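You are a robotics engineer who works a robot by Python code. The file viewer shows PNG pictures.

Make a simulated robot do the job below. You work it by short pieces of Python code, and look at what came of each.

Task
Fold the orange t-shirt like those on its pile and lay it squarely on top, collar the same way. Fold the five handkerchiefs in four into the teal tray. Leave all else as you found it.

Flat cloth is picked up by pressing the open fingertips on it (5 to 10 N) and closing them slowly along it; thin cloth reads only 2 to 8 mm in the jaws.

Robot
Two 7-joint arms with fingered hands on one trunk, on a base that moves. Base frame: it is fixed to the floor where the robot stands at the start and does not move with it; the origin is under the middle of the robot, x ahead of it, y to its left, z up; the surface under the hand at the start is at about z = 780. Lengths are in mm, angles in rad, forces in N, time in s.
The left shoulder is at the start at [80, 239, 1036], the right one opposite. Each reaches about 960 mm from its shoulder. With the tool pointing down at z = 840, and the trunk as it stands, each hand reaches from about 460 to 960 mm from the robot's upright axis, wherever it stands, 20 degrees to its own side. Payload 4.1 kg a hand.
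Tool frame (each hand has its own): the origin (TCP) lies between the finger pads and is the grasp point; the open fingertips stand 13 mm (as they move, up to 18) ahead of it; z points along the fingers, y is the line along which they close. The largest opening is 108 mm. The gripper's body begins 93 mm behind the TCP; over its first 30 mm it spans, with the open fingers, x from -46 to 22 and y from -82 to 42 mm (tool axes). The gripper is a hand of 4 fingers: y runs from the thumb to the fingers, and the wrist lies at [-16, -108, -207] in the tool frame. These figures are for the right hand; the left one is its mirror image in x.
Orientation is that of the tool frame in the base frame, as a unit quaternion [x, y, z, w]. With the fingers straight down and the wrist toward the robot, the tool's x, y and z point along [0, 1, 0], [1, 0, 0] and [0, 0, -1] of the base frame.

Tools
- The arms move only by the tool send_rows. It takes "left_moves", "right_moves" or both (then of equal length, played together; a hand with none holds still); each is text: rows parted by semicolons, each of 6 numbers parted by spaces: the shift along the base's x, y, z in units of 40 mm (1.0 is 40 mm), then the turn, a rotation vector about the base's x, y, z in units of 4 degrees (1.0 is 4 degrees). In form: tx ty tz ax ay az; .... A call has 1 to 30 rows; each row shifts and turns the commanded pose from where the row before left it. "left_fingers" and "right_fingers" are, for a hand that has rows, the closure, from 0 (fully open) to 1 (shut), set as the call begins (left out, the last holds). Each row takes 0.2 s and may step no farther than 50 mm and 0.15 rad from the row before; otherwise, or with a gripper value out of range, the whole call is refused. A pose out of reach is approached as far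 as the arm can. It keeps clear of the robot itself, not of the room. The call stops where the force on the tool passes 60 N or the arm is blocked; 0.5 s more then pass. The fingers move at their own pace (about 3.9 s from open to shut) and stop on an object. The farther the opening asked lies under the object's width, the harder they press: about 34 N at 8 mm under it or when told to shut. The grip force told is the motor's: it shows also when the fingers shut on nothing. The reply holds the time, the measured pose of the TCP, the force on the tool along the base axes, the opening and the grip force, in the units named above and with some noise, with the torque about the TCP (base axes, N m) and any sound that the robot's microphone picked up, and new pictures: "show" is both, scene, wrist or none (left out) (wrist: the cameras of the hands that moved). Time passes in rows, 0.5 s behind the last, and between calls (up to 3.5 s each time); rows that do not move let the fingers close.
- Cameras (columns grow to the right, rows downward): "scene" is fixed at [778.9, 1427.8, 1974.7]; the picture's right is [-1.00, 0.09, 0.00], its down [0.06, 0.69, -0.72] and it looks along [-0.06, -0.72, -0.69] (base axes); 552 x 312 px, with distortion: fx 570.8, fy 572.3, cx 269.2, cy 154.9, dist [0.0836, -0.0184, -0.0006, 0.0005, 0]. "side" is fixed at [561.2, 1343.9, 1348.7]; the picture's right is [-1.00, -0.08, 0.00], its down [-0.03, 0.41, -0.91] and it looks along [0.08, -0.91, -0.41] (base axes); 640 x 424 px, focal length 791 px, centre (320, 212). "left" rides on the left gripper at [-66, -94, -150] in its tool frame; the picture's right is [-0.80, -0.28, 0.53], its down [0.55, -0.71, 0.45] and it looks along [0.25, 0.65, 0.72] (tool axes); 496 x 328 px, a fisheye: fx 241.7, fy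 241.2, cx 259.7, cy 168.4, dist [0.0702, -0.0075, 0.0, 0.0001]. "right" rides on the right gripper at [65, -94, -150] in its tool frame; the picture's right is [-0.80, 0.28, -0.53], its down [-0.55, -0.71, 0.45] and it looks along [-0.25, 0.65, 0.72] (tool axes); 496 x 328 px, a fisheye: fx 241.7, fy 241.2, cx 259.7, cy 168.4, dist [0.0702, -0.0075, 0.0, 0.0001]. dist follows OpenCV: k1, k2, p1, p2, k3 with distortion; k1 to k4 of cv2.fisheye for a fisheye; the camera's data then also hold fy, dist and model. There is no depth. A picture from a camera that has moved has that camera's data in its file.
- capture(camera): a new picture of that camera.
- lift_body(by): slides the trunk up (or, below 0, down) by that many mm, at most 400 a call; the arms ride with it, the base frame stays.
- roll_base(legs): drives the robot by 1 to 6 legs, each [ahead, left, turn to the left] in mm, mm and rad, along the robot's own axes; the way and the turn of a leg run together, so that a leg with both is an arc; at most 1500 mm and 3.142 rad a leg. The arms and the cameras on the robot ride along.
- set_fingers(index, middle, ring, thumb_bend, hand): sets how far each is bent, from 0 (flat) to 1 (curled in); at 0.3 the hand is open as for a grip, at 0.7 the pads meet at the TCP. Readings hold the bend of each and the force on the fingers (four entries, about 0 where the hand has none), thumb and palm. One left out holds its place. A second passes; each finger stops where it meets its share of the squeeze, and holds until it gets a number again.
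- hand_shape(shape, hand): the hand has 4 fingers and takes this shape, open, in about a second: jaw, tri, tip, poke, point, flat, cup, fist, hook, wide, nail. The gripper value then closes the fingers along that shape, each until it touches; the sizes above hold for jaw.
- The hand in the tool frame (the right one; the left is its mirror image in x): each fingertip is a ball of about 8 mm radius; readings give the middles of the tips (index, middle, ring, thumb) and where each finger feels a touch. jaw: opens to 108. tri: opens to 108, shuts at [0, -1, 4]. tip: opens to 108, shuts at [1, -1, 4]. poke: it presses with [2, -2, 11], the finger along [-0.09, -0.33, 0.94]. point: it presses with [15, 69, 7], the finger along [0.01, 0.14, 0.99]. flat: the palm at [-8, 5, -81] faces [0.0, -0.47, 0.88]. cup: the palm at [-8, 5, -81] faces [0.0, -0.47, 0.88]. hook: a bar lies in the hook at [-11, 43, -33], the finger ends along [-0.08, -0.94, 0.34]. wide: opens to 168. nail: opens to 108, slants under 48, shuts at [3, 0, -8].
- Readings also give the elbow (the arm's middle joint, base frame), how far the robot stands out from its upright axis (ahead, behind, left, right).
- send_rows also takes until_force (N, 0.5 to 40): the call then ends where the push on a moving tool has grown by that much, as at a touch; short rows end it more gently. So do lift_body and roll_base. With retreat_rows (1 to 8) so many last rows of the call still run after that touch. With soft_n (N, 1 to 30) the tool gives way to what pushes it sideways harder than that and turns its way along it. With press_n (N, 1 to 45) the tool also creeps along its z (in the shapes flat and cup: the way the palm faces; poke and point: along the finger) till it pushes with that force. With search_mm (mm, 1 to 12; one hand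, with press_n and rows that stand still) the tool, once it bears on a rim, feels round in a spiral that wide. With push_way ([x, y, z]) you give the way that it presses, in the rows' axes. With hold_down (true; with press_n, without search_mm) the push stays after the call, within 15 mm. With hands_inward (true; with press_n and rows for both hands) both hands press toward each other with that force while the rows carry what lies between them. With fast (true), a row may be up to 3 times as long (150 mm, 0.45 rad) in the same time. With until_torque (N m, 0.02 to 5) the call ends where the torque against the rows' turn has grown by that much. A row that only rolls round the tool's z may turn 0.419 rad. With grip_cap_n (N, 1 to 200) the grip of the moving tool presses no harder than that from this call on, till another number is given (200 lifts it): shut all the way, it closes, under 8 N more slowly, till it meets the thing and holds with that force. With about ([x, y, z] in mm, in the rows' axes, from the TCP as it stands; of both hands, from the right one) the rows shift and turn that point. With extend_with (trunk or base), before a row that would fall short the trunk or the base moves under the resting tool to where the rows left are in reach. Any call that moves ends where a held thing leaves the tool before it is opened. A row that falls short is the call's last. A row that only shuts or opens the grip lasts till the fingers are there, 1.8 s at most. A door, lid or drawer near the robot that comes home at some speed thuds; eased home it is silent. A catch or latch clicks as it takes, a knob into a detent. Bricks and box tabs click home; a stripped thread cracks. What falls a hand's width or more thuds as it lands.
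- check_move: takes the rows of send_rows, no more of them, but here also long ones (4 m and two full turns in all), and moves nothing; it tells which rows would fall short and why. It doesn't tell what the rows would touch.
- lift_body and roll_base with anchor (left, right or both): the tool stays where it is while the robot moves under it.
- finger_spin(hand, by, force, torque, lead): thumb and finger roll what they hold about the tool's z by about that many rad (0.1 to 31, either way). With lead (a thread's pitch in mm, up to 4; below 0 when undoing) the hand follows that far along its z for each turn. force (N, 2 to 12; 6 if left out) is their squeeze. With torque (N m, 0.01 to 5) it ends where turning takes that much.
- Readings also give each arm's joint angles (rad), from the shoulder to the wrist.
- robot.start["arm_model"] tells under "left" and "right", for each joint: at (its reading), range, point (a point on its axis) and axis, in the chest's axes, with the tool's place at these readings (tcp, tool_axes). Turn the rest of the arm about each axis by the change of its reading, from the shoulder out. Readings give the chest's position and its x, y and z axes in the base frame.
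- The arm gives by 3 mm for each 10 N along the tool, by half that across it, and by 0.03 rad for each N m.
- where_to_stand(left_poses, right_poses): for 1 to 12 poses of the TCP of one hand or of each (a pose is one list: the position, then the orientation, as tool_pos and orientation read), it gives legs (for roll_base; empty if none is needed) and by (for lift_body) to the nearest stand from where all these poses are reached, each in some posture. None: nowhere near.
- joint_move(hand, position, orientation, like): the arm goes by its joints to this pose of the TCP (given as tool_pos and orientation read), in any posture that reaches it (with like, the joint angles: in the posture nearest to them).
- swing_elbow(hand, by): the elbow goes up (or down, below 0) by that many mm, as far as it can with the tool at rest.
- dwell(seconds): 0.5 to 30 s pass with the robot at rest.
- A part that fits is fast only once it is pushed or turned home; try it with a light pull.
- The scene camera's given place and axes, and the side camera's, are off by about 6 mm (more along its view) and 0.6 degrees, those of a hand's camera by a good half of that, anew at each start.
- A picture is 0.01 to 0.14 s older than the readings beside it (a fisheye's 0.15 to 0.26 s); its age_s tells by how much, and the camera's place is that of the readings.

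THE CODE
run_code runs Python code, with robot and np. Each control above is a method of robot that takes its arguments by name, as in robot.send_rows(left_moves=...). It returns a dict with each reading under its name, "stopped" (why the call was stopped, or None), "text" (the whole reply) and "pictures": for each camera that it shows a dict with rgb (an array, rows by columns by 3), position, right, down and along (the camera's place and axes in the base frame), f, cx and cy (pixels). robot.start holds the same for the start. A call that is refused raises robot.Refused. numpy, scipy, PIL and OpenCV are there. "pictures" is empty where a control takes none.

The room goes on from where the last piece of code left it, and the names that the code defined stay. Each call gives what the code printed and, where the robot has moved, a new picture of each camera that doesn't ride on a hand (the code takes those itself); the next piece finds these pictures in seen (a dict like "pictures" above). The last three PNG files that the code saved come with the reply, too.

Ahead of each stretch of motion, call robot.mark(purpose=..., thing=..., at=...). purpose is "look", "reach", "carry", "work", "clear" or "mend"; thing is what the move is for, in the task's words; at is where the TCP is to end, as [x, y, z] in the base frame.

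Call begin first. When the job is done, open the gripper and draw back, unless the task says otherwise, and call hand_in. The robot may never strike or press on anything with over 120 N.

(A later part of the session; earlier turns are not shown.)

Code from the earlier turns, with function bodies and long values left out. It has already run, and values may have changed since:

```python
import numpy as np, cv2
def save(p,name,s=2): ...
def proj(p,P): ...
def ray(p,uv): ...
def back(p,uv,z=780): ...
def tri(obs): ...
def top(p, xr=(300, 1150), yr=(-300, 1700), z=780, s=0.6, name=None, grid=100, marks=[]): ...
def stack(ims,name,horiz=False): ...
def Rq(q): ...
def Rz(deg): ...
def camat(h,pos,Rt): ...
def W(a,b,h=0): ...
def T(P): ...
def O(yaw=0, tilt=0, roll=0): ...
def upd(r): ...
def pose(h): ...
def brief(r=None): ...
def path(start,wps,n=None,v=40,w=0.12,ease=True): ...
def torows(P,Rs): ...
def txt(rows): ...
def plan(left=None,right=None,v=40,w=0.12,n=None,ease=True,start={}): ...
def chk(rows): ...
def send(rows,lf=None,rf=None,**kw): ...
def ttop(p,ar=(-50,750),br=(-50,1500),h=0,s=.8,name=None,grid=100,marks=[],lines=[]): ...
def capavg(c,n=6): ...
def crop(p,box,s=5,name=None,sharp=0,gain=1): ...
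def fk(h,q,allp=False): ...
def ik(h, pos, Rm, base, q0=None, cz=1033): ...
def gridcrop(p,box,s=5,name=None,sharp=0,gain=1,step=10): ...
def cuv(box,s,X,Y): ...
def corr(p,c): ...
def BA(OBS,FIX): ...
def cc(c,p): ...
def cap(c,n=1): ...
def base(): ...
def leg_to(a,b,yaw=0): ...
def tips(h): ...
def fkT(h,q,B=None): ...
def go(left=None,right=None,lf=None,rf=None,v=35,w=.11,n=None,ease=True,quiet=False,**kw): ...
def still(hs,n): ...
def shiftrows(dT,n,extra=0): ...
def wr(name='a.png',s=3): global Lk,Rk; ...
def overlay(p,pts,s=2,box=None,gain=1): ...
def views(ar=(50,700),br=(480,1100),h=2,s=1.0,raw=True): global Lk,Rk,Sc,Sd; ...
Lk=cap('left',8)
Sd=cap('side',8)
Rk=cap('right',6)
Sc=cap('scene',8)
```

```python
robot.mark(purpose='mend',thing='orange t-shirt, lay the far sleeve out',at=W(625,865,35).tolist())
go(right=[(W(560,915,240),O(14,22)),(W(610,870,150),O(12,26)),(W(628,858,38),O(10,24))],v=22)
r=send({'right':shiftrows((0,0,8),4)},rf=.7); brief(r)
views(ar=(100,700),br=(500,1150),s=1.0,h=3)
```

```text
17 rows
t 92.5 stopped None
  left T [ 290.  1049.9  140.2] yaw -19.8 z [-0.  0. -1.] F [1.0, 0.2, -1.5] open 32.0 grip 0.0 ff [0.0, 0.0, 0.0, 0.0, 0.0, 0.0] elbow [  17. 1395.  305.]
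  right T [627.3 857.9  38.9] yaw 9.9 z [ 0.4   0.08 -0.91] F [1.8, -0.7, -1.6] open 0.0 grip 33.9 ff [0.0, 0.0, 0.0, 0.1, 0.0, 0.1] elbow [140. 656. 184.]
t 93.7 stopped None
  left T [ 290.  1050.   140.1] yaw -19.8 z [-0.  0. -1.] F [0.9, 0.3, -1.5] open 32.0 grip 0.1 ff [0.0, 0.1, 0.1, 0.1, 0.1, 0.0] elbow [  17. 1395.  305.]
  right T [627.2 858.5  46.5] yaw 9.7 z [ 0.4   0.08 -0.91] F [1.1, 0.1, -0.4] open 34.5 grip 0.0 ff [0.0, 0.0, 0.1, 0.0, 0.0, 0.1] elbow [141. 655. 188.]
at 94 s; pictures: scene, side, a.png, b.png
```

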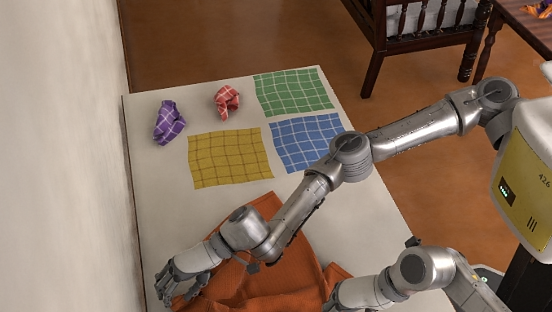

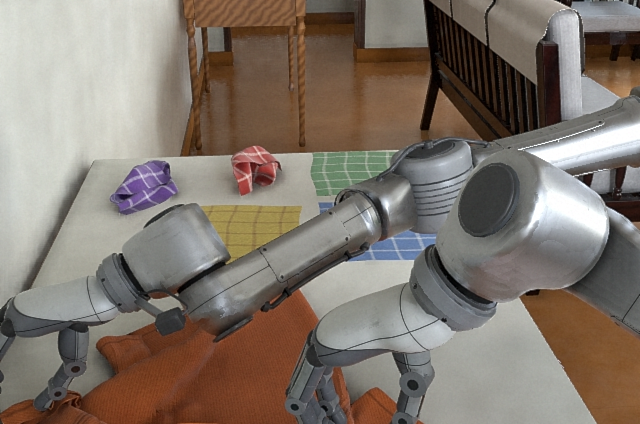

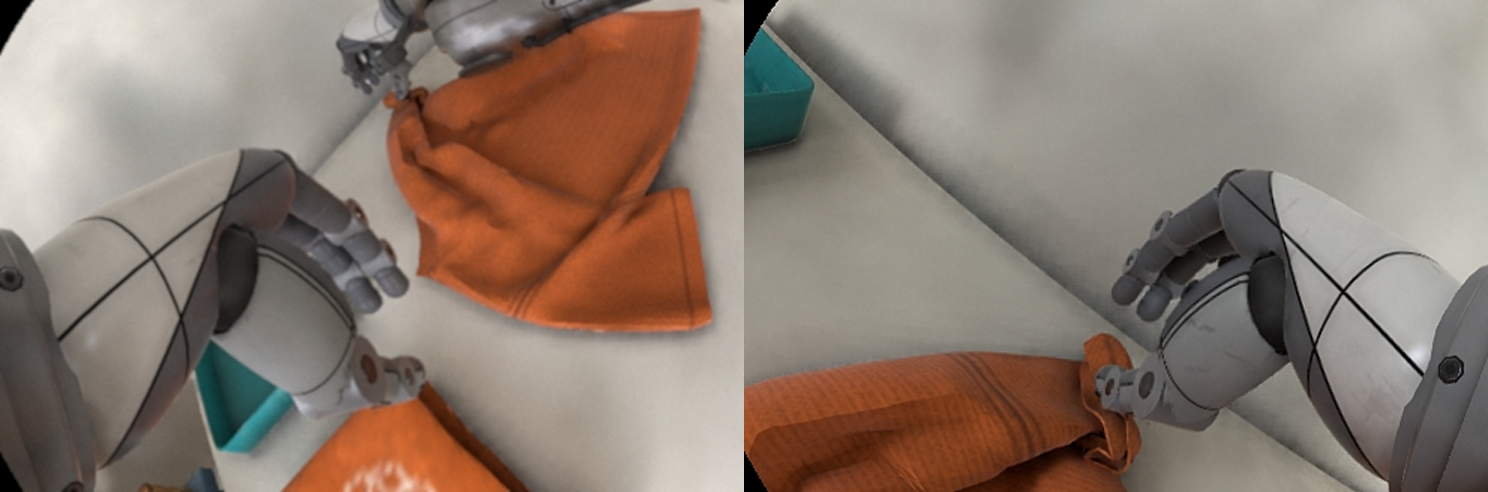

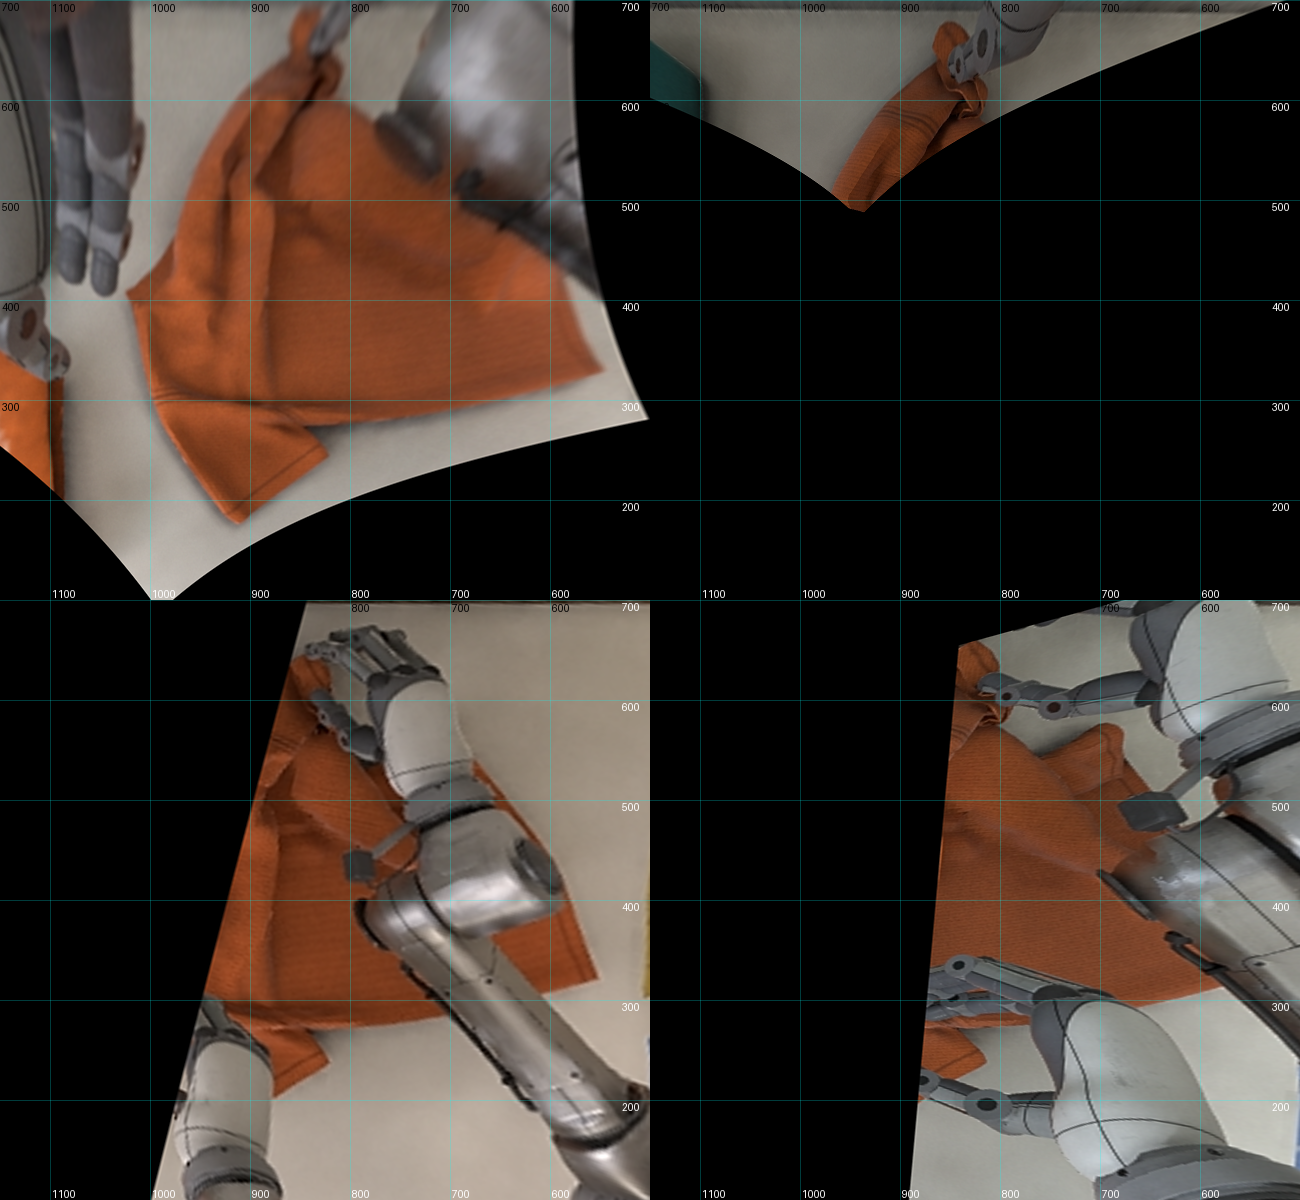

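```python
robot.mark(purpose='reach',thing='orange t-shirt, near sleeve and hem corner',at=W(205,908,14).tolist())
go(left=[(W(215,930,100),O(0,0)),(W(205,910,60),O(5,1.8))],right=[(W(590,830,130),O(10,18)),(W(400,620,120),O(12,4)),(W(345,580,60),O(14,1.8))],lf=.68,rf=.68,v=36)
views(ar=(100,700),br=(500,1100),s=1.05,h=3)
```

```text
16 rows
t 98.1 stopped None
  left T [205.2 908.6  59.4] yaw 4.9 z [ 0.03  0.   -1.  ] F [-1.4, 0.0, -0.2] open 33.5 grip 0.0 ff [0.0, 0.1, 0.0, 0.0, 0.0, 0.1] elbow [ 118. 1257.  246.]
  right T [345.3 579.7  60.2] yaw 14.2 z [ 0.03  0.   -1.  ] F [1.0, -1.4, -0.1] open 35.5 grip 0.0 ff [0.1, 0.0, 0.1, 0.1, 0.0, 0.1] elbow [-27. 316. 245.]
at 98 s; pictures: scene, side, a.png, b.png
```

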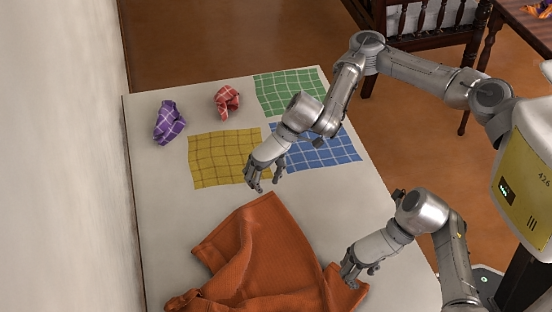

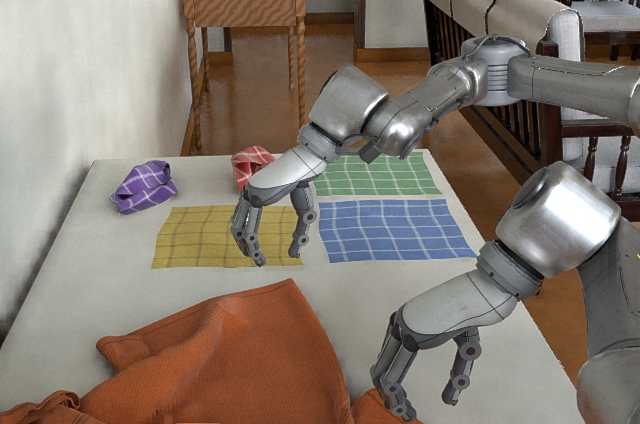

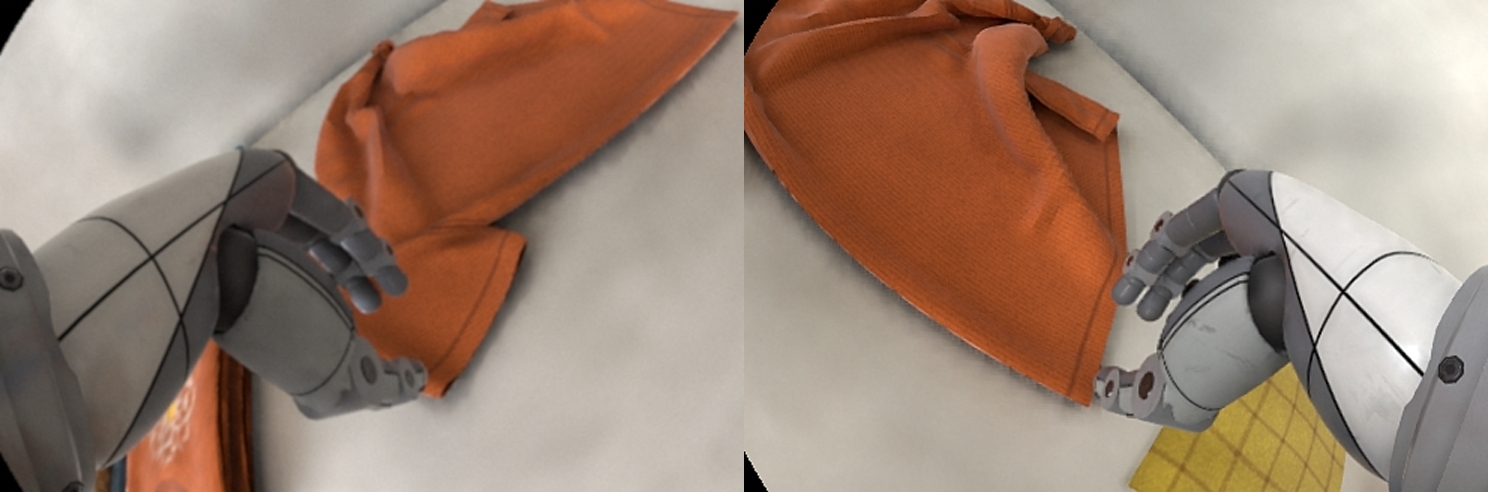

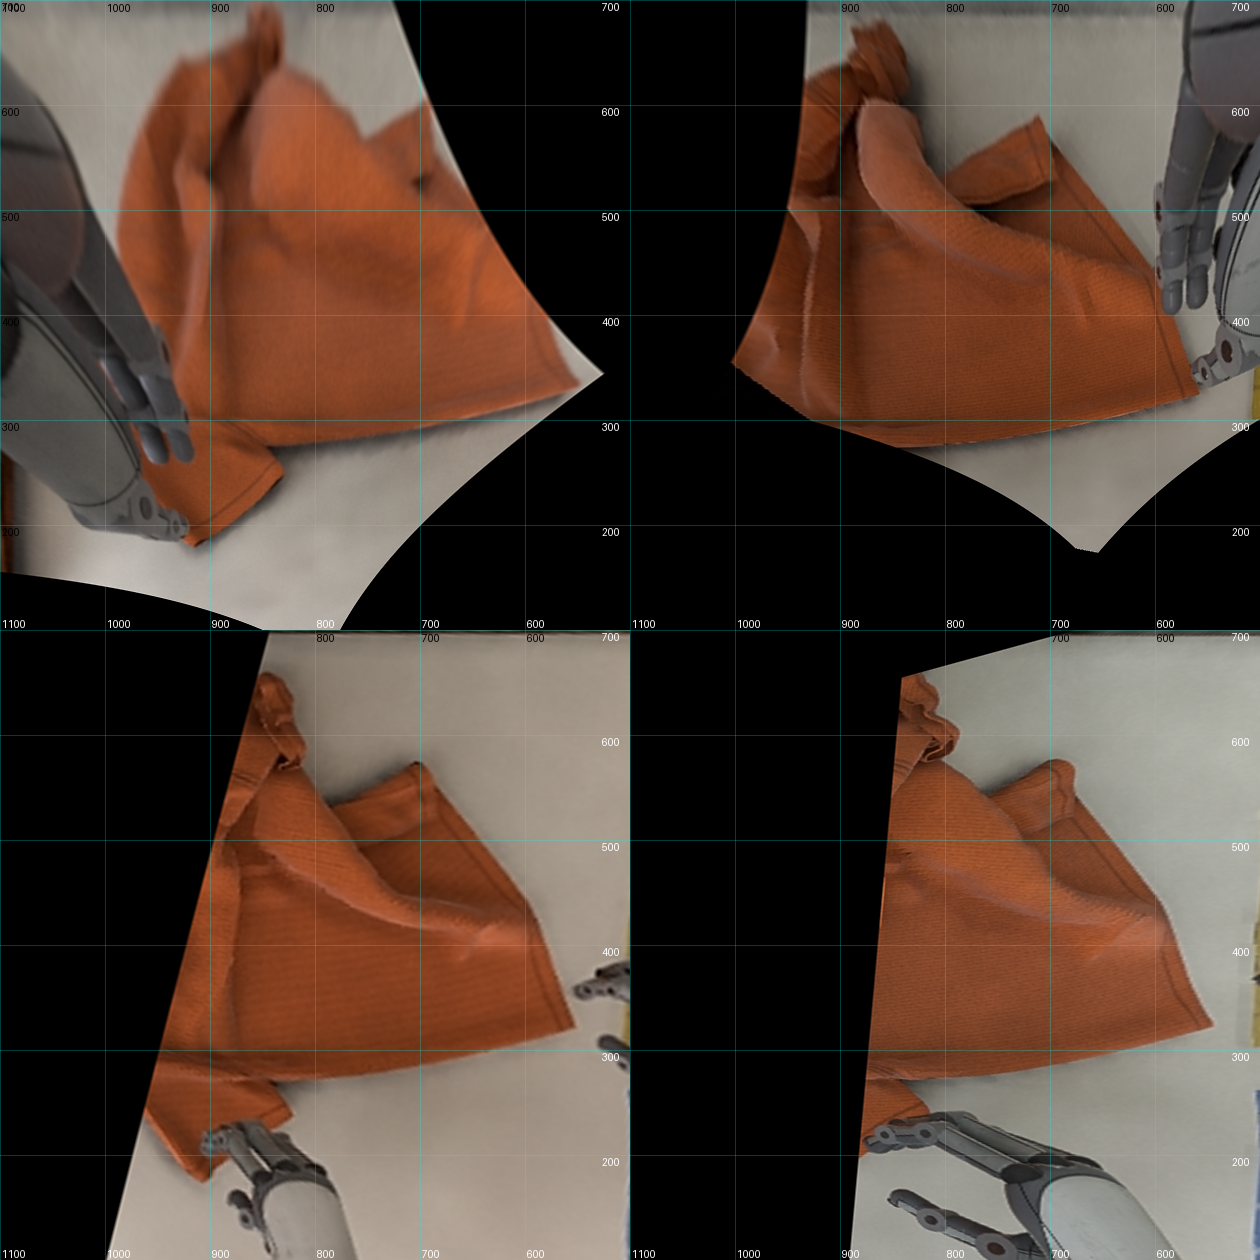

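```python
Rk=cap('right',8); Sd=cap('side',8); Sc=cap('scene',8)
stack([gridcrop(Rk,(180,30,280,130),7,None,.4,1.6),gridcrop(Sd,(85,315,175,395),7,None,.4,1.3)],'a.png',True)
gridcrop(Sc,(180,180,290,290),8,'b.png',.5,1.3)
```

```text
at 98 s; pictures: a.png, b.png
```

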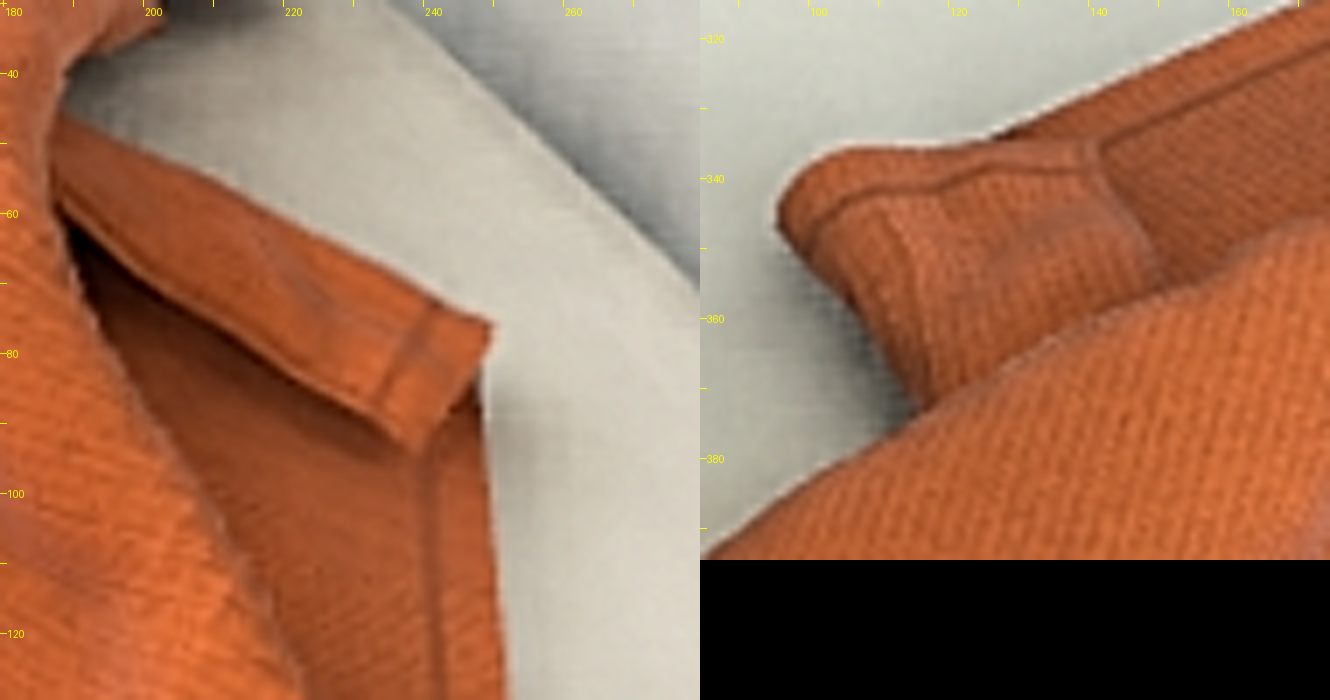

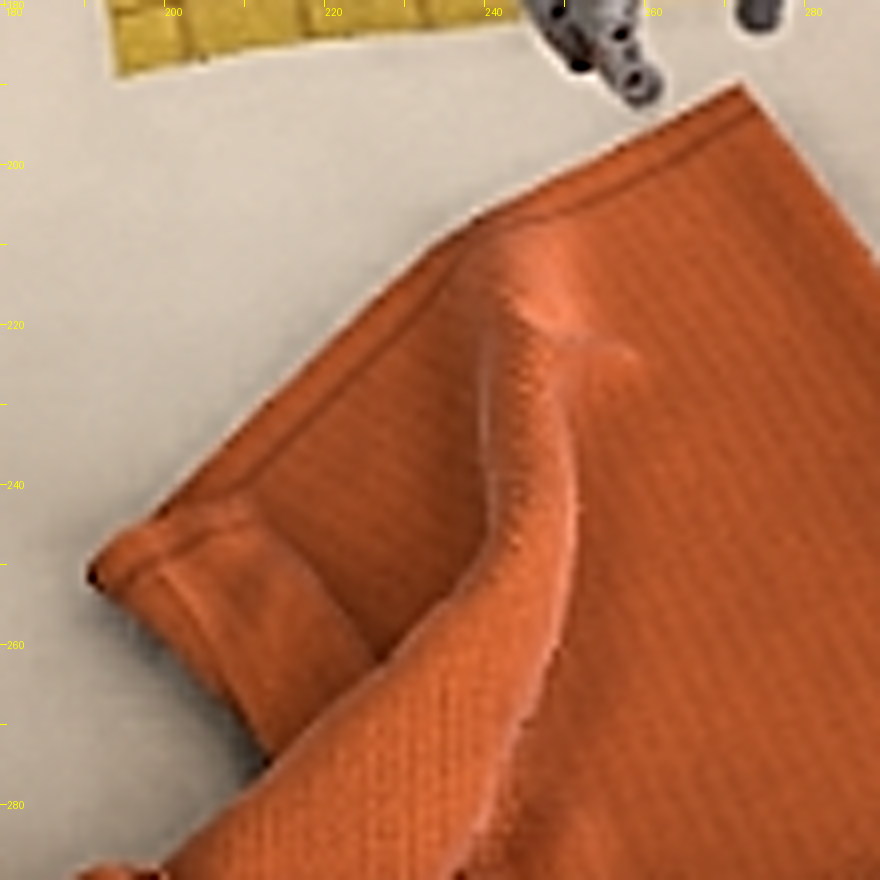

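```python
for n,o in dict(corner=[(Rk,(238.7,94)),(Sd,(140,335)),(Sc,(210,241))],stitch=[(Rk,(232.5,88.5)),(Sd,(140,339.5)),(Sc,(211,244))],fold=[(Rk,(250,76)),(Sd,(100,338)),(Sc,(192,248))],edge=[(Rk,(215,78)),(Sd,(147,348)),(Sc,(219,253))],nh=[(Rk,proj(Rk,W(325,559,3))),(Sc,(272,190)),(Sd,(291,278))]).items():
    X,e=tri(o); print(n,T(X).round(),np.round(e,1))
rows=plan(right=[(W(430,640,110),O(25)),(W(530,712,60),O(30,1.8)),(W(530,712,16),O(30,1.8))]); print(chk(rows))
B=base()
for cz in(1033,1163):
  print(cz,[(round(e,1),q.round(1).tolist()) for e,q in[ik(h,W(a,b,hh),O(y,t),B,cz=cz) for h,a,b,hh,y,t in[('right',530,712,15,30,0),('right',530,480,150,20,0),('left',340,580,12,-15,0),('left',340,580,12,-40,0),('left',640,965,520,-25,38),('right',640,635,520,0,38),('left',90,965,14,-80,0),('right',90,635,14,-20,-15)]]])
```

```text
corner [521. 690.  10.] [1.3 0.5 1.2]
stitch [520. 701.  11.] [2.  0.4 2. ]
fold [569. 704.  17.] [1.5 0.7 1.1]
edge [507. 729.  12.] [1.5 3.5 2.7]
nh [323. 560.  11.] [1.4 1.2 0.3]
every row is in reach
right fingertips at the last pose, as now bent (base frame): [[874.0, 558.0, 795.0], [886.0, 544.0, 795.0], [897.0, 530.0, 799.0], [842.0, 517.0, 794.0]]
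1033 [(np.float64(0.0), [1.3, 0.6, -1.1, 1.1, 1.3, -1.0, 0.2]), (np.float64(0.0), [1.4, 0.9, -0.9, 0.8, 1.4, -1.2, -0.1]), (np.float64(0.0), [1.6, -0.1, -1.5, 1.1, 1.0, -1.2, 1.4]), (np.float64(0.0), [1.5, 0.0, -1.4, 1.1, 1.0, -1.0, 0.9]), (np.float64(29.3), [2.0, 0.5, -1.1, 0.4, 1.6, -0.6, -0.0]), (np.float64(12.4), [2.0, 0.5, -1.6, 0.4, 1.6, -0.6, 0.4]), (np.float64(16.8), [0.5, 0.4, -0.3, 2.5, 1.2, -2.0, -0.1]), (np.float64(54.5), [0.7, 1.0, -0.6, 2.5, 1.2, -2.0, 1.7])]
1163 [(np.float64(0.0), [1.2, 0.5, -1.1, 0.9, 1.2, -0.8, 0.1]), (np.float64(0.0), [1.2, 0.8, -0.9, 0.9, 1.4, -1.0, -0.1]), (np.float64(0.0), [1.4, -0.2, -1.6, 0.9, 0.8, -1.0, 1.4]), (np.float64(0.0), [1.4, -0.1, -1.6, 0.9, 1.0, -0.8, 0.9]), (np.float64(0.0), [1.7, 0.5, -1.0, 0.6, 1.4, -0.6, 0.1]), (np.float64(0.0), [1.6, 0.7, -1.1, 0.9, 0.8, -0.8, 0.8]), (np.float64(0.0), [1.2, 1.1, -1.9, 2.4, 0.6, -0.5, 0.6]), (np.float64(7.7), [0.2, 0.7, -0.6, 2.5, 0.4, -2.0, 1.3])]
at 98 s; pictures: scene, side
```

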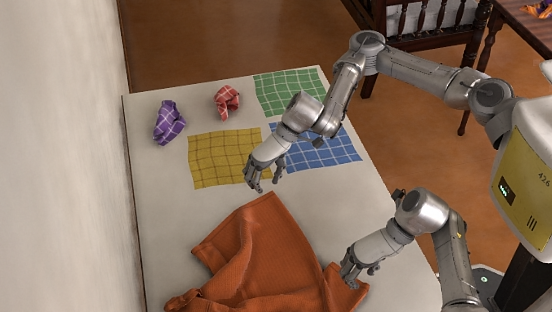

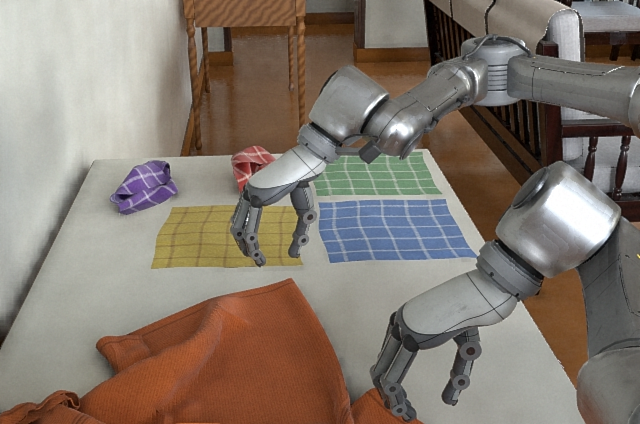

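```python
robot.mark(purpose='mend',thing='orange t-shirt, far hem corner',at=W(527,713,15).tolist())
go(right=[(W(430,640,105),O(22)),(W(524,711,62),O(25,1.8)),(W(527,713,15.5),O(25,1.8))],v=32)
wr('c.png')
r=send(still(('right',),1),rf=1); brief(r); print(tips('right').round())
go(right=[(W(535,700,70),O(25,0)),(W(545,600,140),O(25,5))],v=25)
views(ar=(100,700),br=(450,1050),s=1.05,h=3)
```

```text
11 rows
t 100.8 stopped None
  left T [205.5 909.6  59.6] yaw 4.9 z [ 0.03  0.   -1.  ] F [-1.3, 0.1, -1.4] open 33.5 grip 0.0 ff [0.1, 0.1, 0.1, 0.1, 0.0, 0.1] elbow [ 118. 1257.  246.]
  right T [527.  713.7  16.1] yaw 24.9 z [ 0.02  0.01 -1.  ] F [1.9, -1.1, 0.8] open 35.5 grip 0.0 ff [0.0, 0.0, 0.1, 0.0, 0.0, 0.0] elbow [119. 498. 212.]
t 104.3 stopped None
  left T [205.4 909.8  59.6] yaw 4.9 z [ 0.03  0.   -1.  ] F [-1.3, 0.2, -1.2] open 33.5 grip 0.1 ff [0.0, 0.0, 0.0, 0.0, 0.0, 0.0] elbow [ 118. 1257.  246.]
  right T [527.2 712.9  16. ] yaw 24.9 z [ 0.02  0.01 -1.  ] F [2.4, -1.1, 1.9] open 0.0 grip 33.8 ff [0.0, 0.0, 0.1, 0.0, 0.0, 0.0] elbow [119. 498. 212.]
[[524. 722.  12.]
 [531. 704.  12.]
 [539. 688.  16.]
 [519. 710.  13.]]
9 rows
t 106.7 stopped None
  left T [205.7 909.5  59.5] yaw 4.9 z [ 0.03  0.   -1.  ] F [-1.9, 0.8, -1.5] open 33.5 grip 0.0 ff [0.1, 0.1, 0.0, 0.0, 0.0, 0.1] elbow [ 118. 1257.  246.]
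  right T [545.3 599.4 139. ] yaw 25.1 z [ 0.08  0.04 -1.  ] F [-0.7, -1.0, -2.3] open 0.0 grip 33.8 ff [0.1, 0.0, 0.0, 0.1, 0.1, 0.0] elbow [103. 455. 274.]
at 107 s; pictures: scene, side, c.png, a.png, b.png
```

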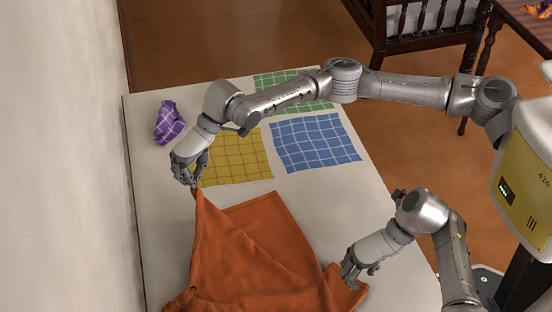

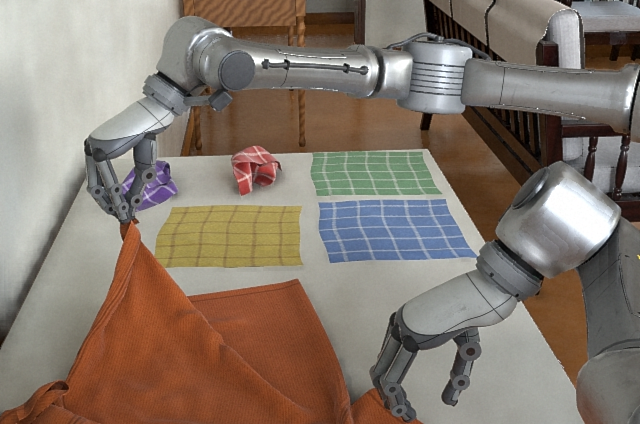

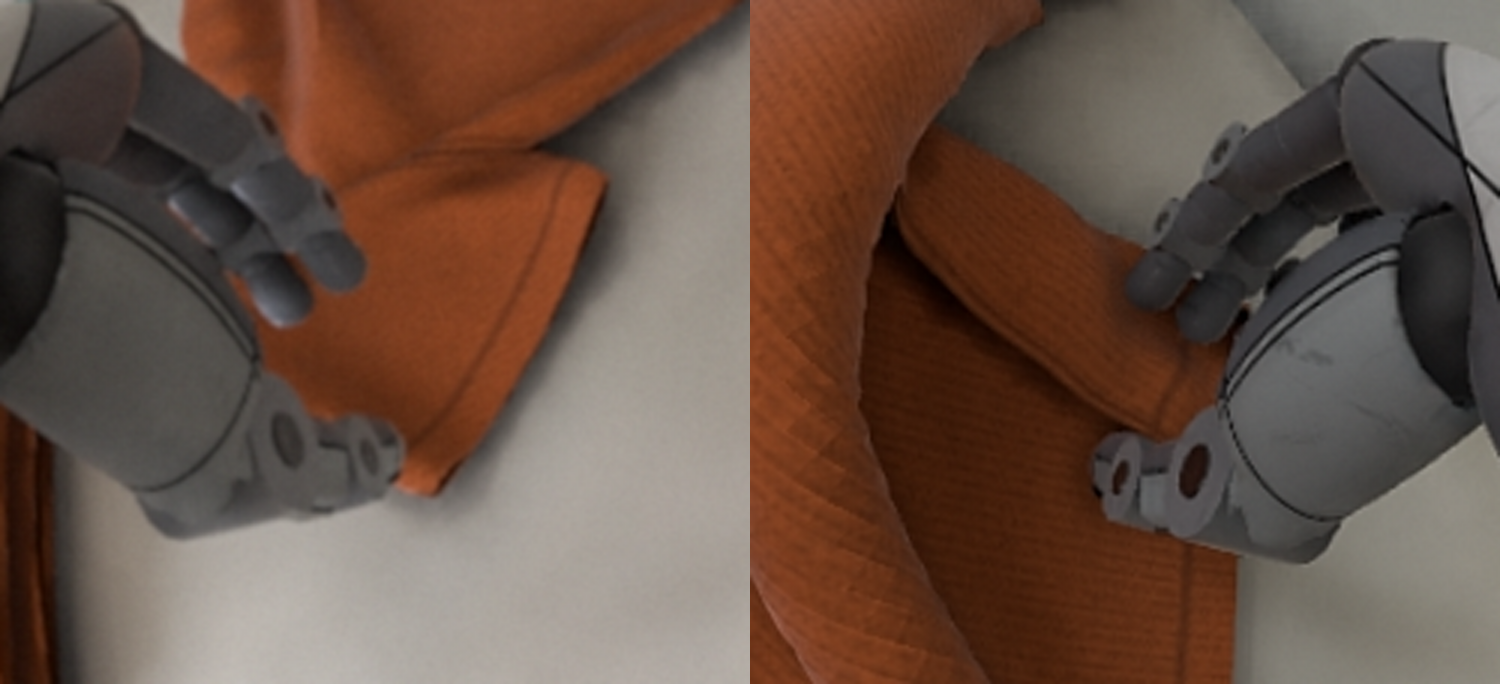

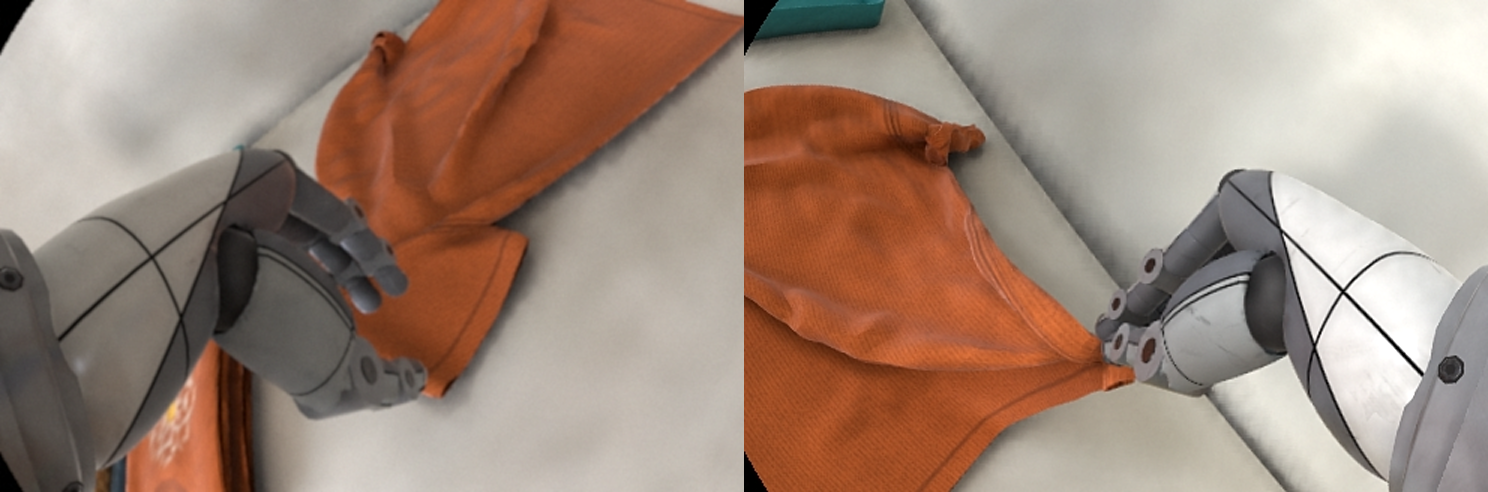

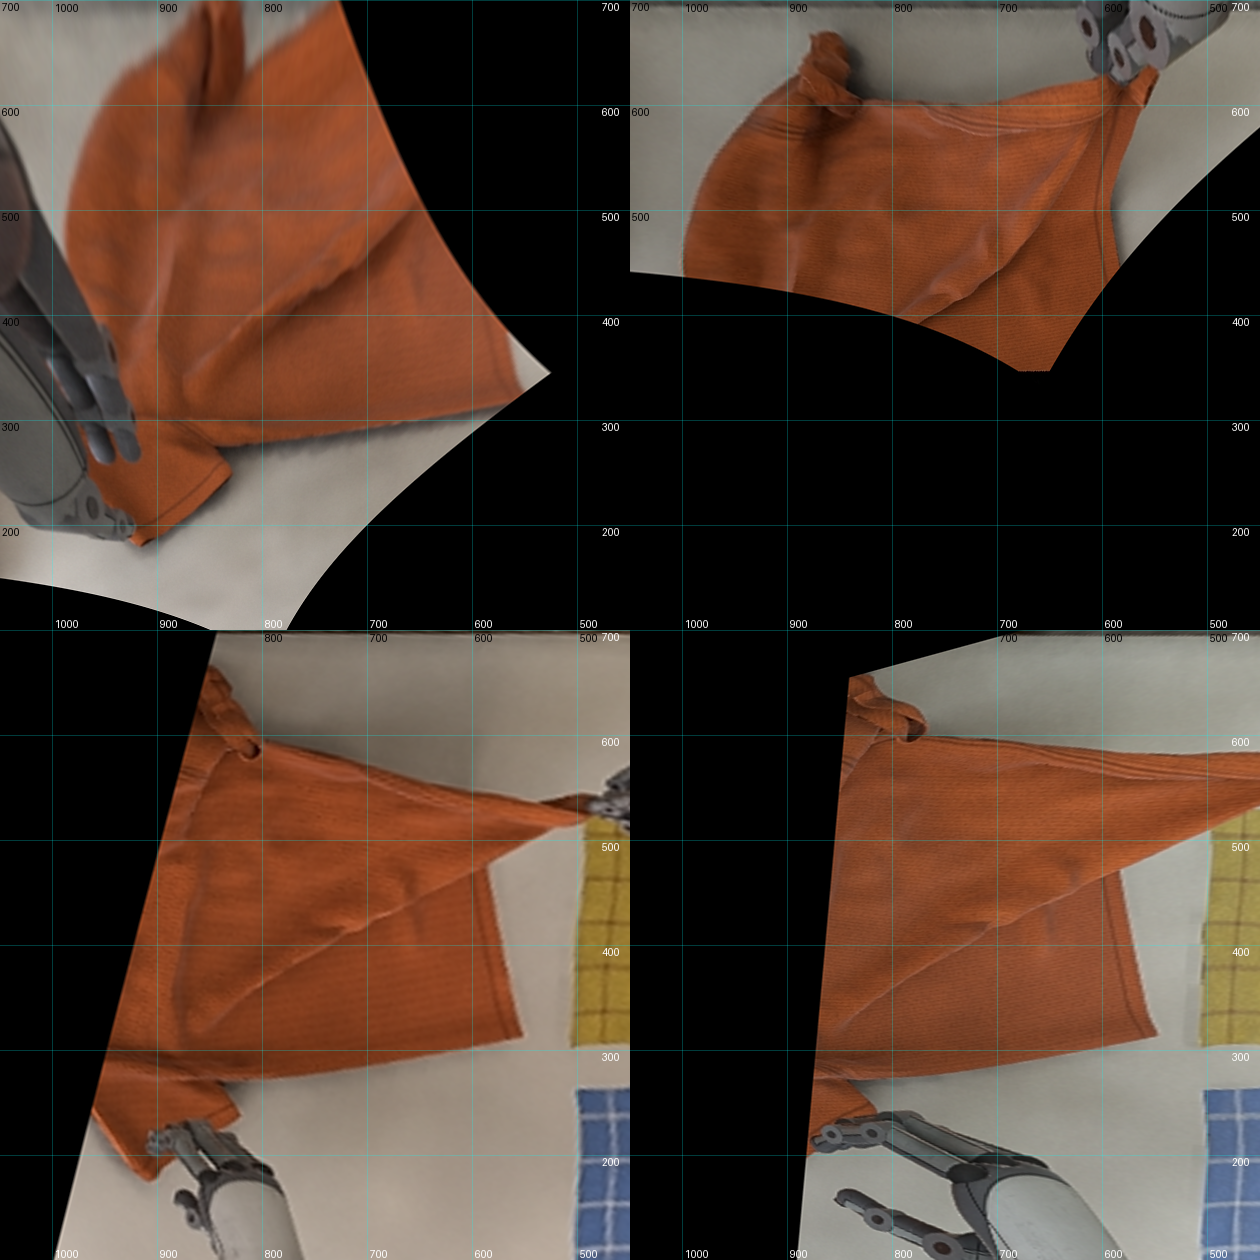

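```python
robot.mark(purpose='mend',thing='orange t-shirt, near hem corner',at=W(335,580,13).tolist())
go(left=[(W(240,820,110),O(-15)),(W(305,650,85),O(-30,1.8))],right=[(W(525,495,165),O(10,8))],v=30)
views(ar=(100,700),br=(450,1050),s=1.05,h=3)
```

```text
12 rows
t 109.8 stopped None
  left T [304.5 649.8  85.2] yaw -30.0 z [ 0.03 -0.01 -1.  ] F [-0.8, 1.4, -0.2] open 33.5 grip 0.1 ff [0.1, 0.1, 0.0, 0.0, 0.0, 0.0] elbow [ 148. 1059.  268.]
  right T [525.3 495.3 164.7] yaw 10.0 z [ 0.13  0.03 -0.99] F [1.9, -0.8, -0.2] open 0.0 grip 33.5 ff [0.1, 0.0, 0.0, 0.1, 0.1, 0.0] elbow [ 60. 392. 283.]
at 110 s; pictures: scene, side, a.png, b.png
```

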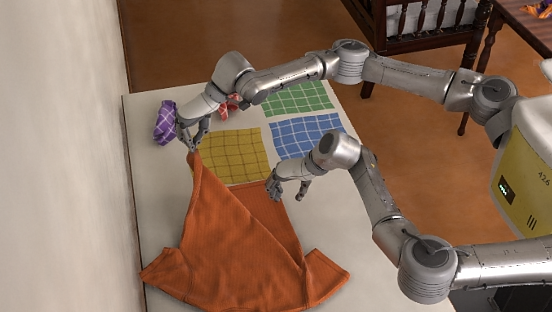

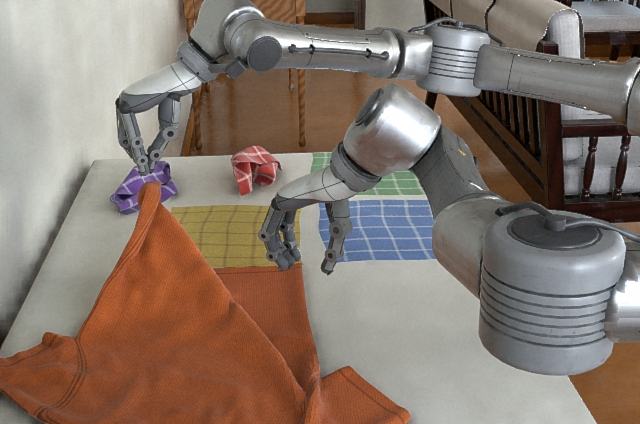

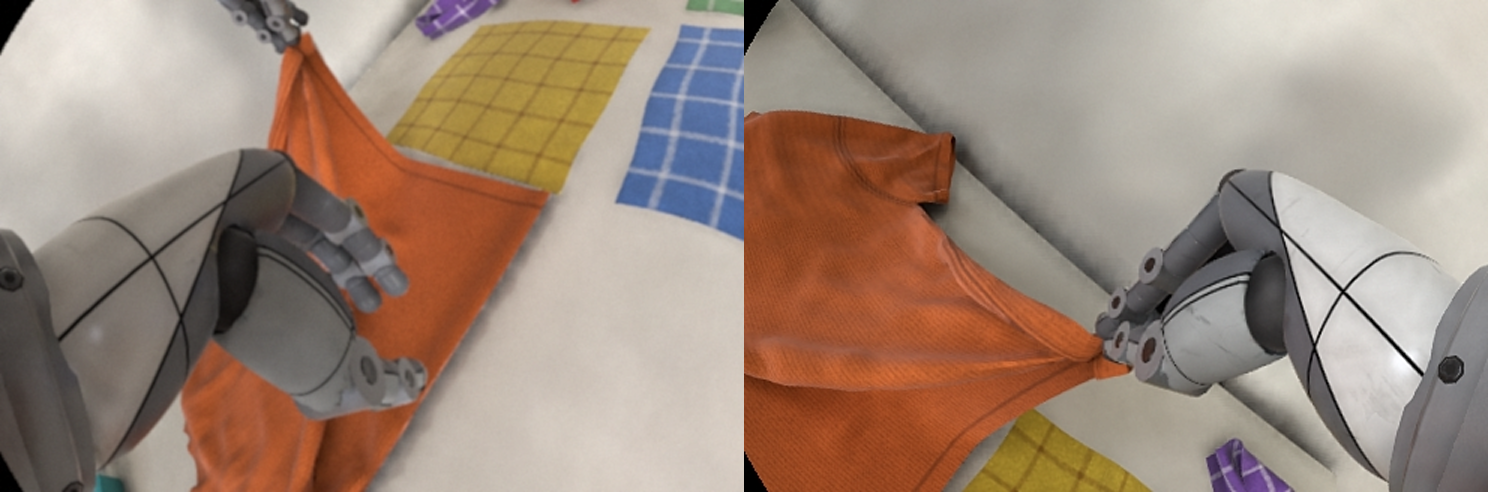

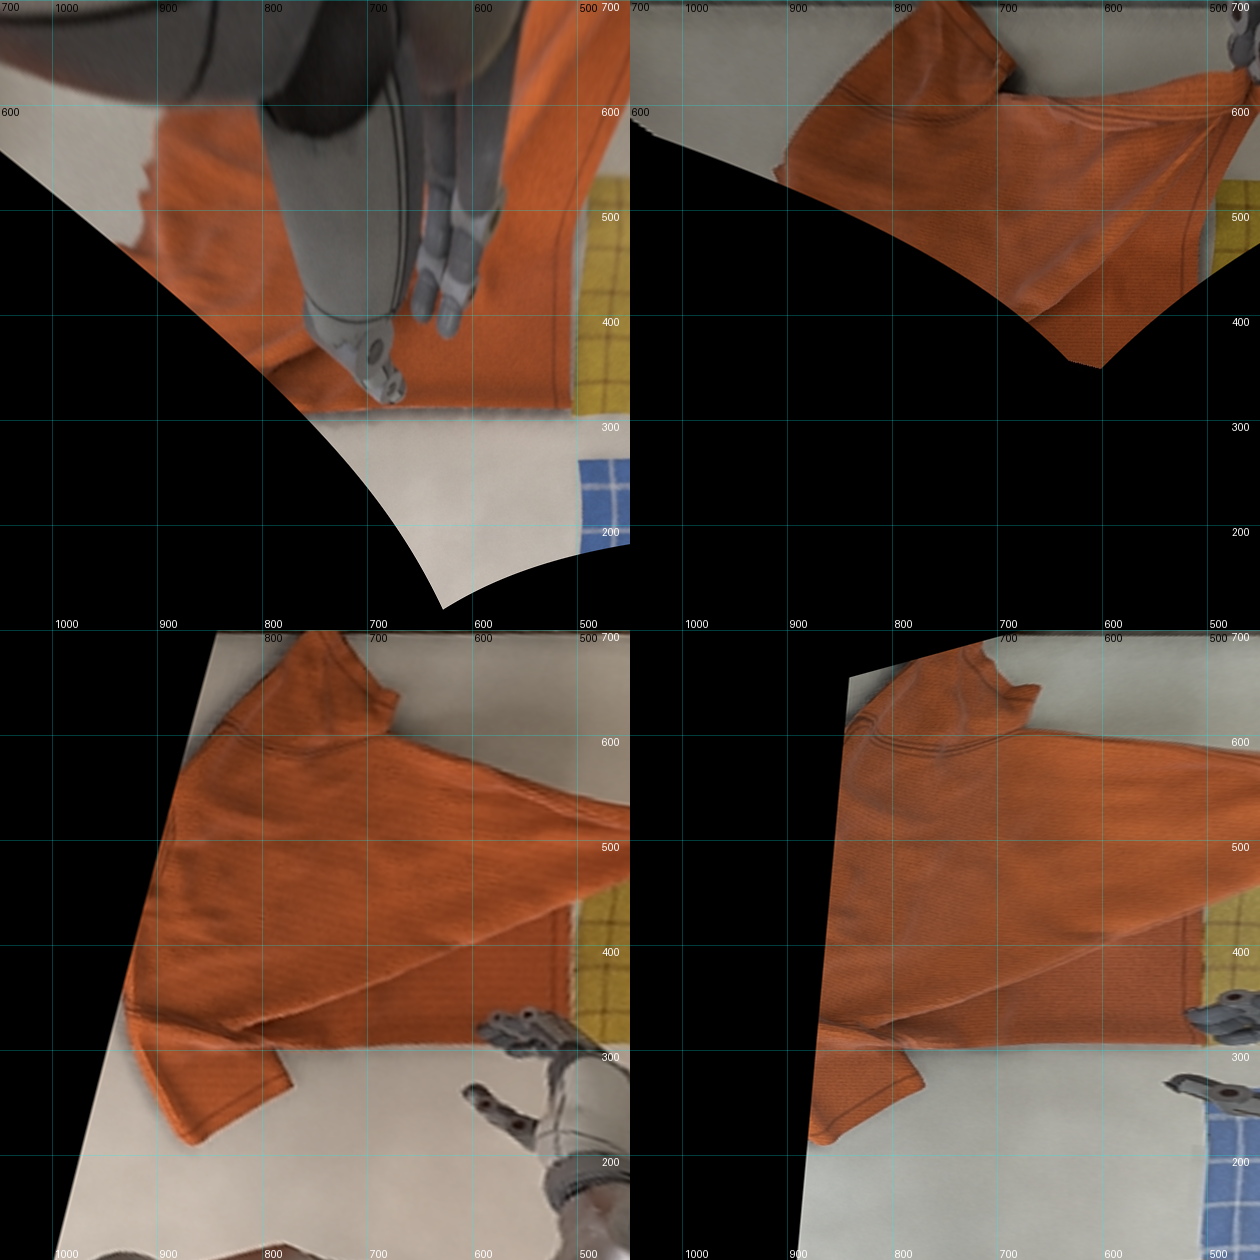

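```python
go(left=[(W(333,545,50),O(-20,1.8)),(W(336,537,15.5),O(-20,1.8))],v=25)
r=send(still(('left',),3),press_n=7); brief(r); print(tips('left').round())
wr('c.png')
r=send({'left':shiftrows((10,-2,0),6,3)},lf=1,press_n=7); brief(r); print(tips('left').round())
wr('a.png')
```

```text
7 rows
t 113.5 stopped None
  left T [336.  536.8  15.8] yaw -20.2 z [ 0.03 -0.01 -1.  ] F [0.0, 1.3, -0.4] open 33.5 grip 0.0 ff [0.0, 0.0, 0.0, 0.1, 0.0, 0.0] elbow [ 96. 908. 256.]
  right T [524.9 494.4 164.5] yaw 10.0 z [ 0.13  0.02 -0.99] F [0.7, -0.4, -0.9] open 0.0 grip 3.0 ff [0.0, 0.0, 0.0, 0.1, 0.1, 0.1] elbow [ 60. 392. 282.]
t 114.2 stopped None
  left T [335.8 537.5  12.7] yaw -20.2 z [ 0.04 -0.   -1.  ] F [-0.4, 0.5, 7.2] open 34.2 grip 0.1 ff [0.0, 0.1, 0.0, 0.0, 0.2, 0.1] elbow [ 95. 908. 253.]
  right T [524.2 494.6 165.3] yaw 10.0 z [ 0.13  0.02 -0.99] F [0.8, -0.3, -0.8] open 0.0 grip 3.1 ff [0.0, 0.0, 0.0, 0.0, 0.1, 0.1] elbow [ 60. 392. 282.]
[[356. 521.  10.]
 [363. 538.   9.]
 [368. 554.  14.]
 [313. 548.   9.]]
t 116.5 stopped None
  left T [346.3 535.4  13.1] yaw -20.2 z [ 0.04 -0.01 -1.  ] F [-2.0, 1.9, 4.8] open 0.0 grip 34.2 ff [0.0, 0.0, 0.1, 0.0, 0.0, 0.0] elbow [ 89. 899. 251.]
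  right T [524.7 494.7 164.8] yaw 10.0 z [ 0.13  0.02 -0.99] F [1.2, -1.1, -0.6] open 0.0 grip 2.9 ff [0.1, 0.0, 0.1, 0.0, 0.1, 0.1] elbow [ 60. 393. 282.]
[[344. 526.   9.]
 [353. 542.   8.]
 [355. 562.  14.]
 [338. 538.   9.]]
at 117 s; pictures: scene, side, c.png, a.png
```

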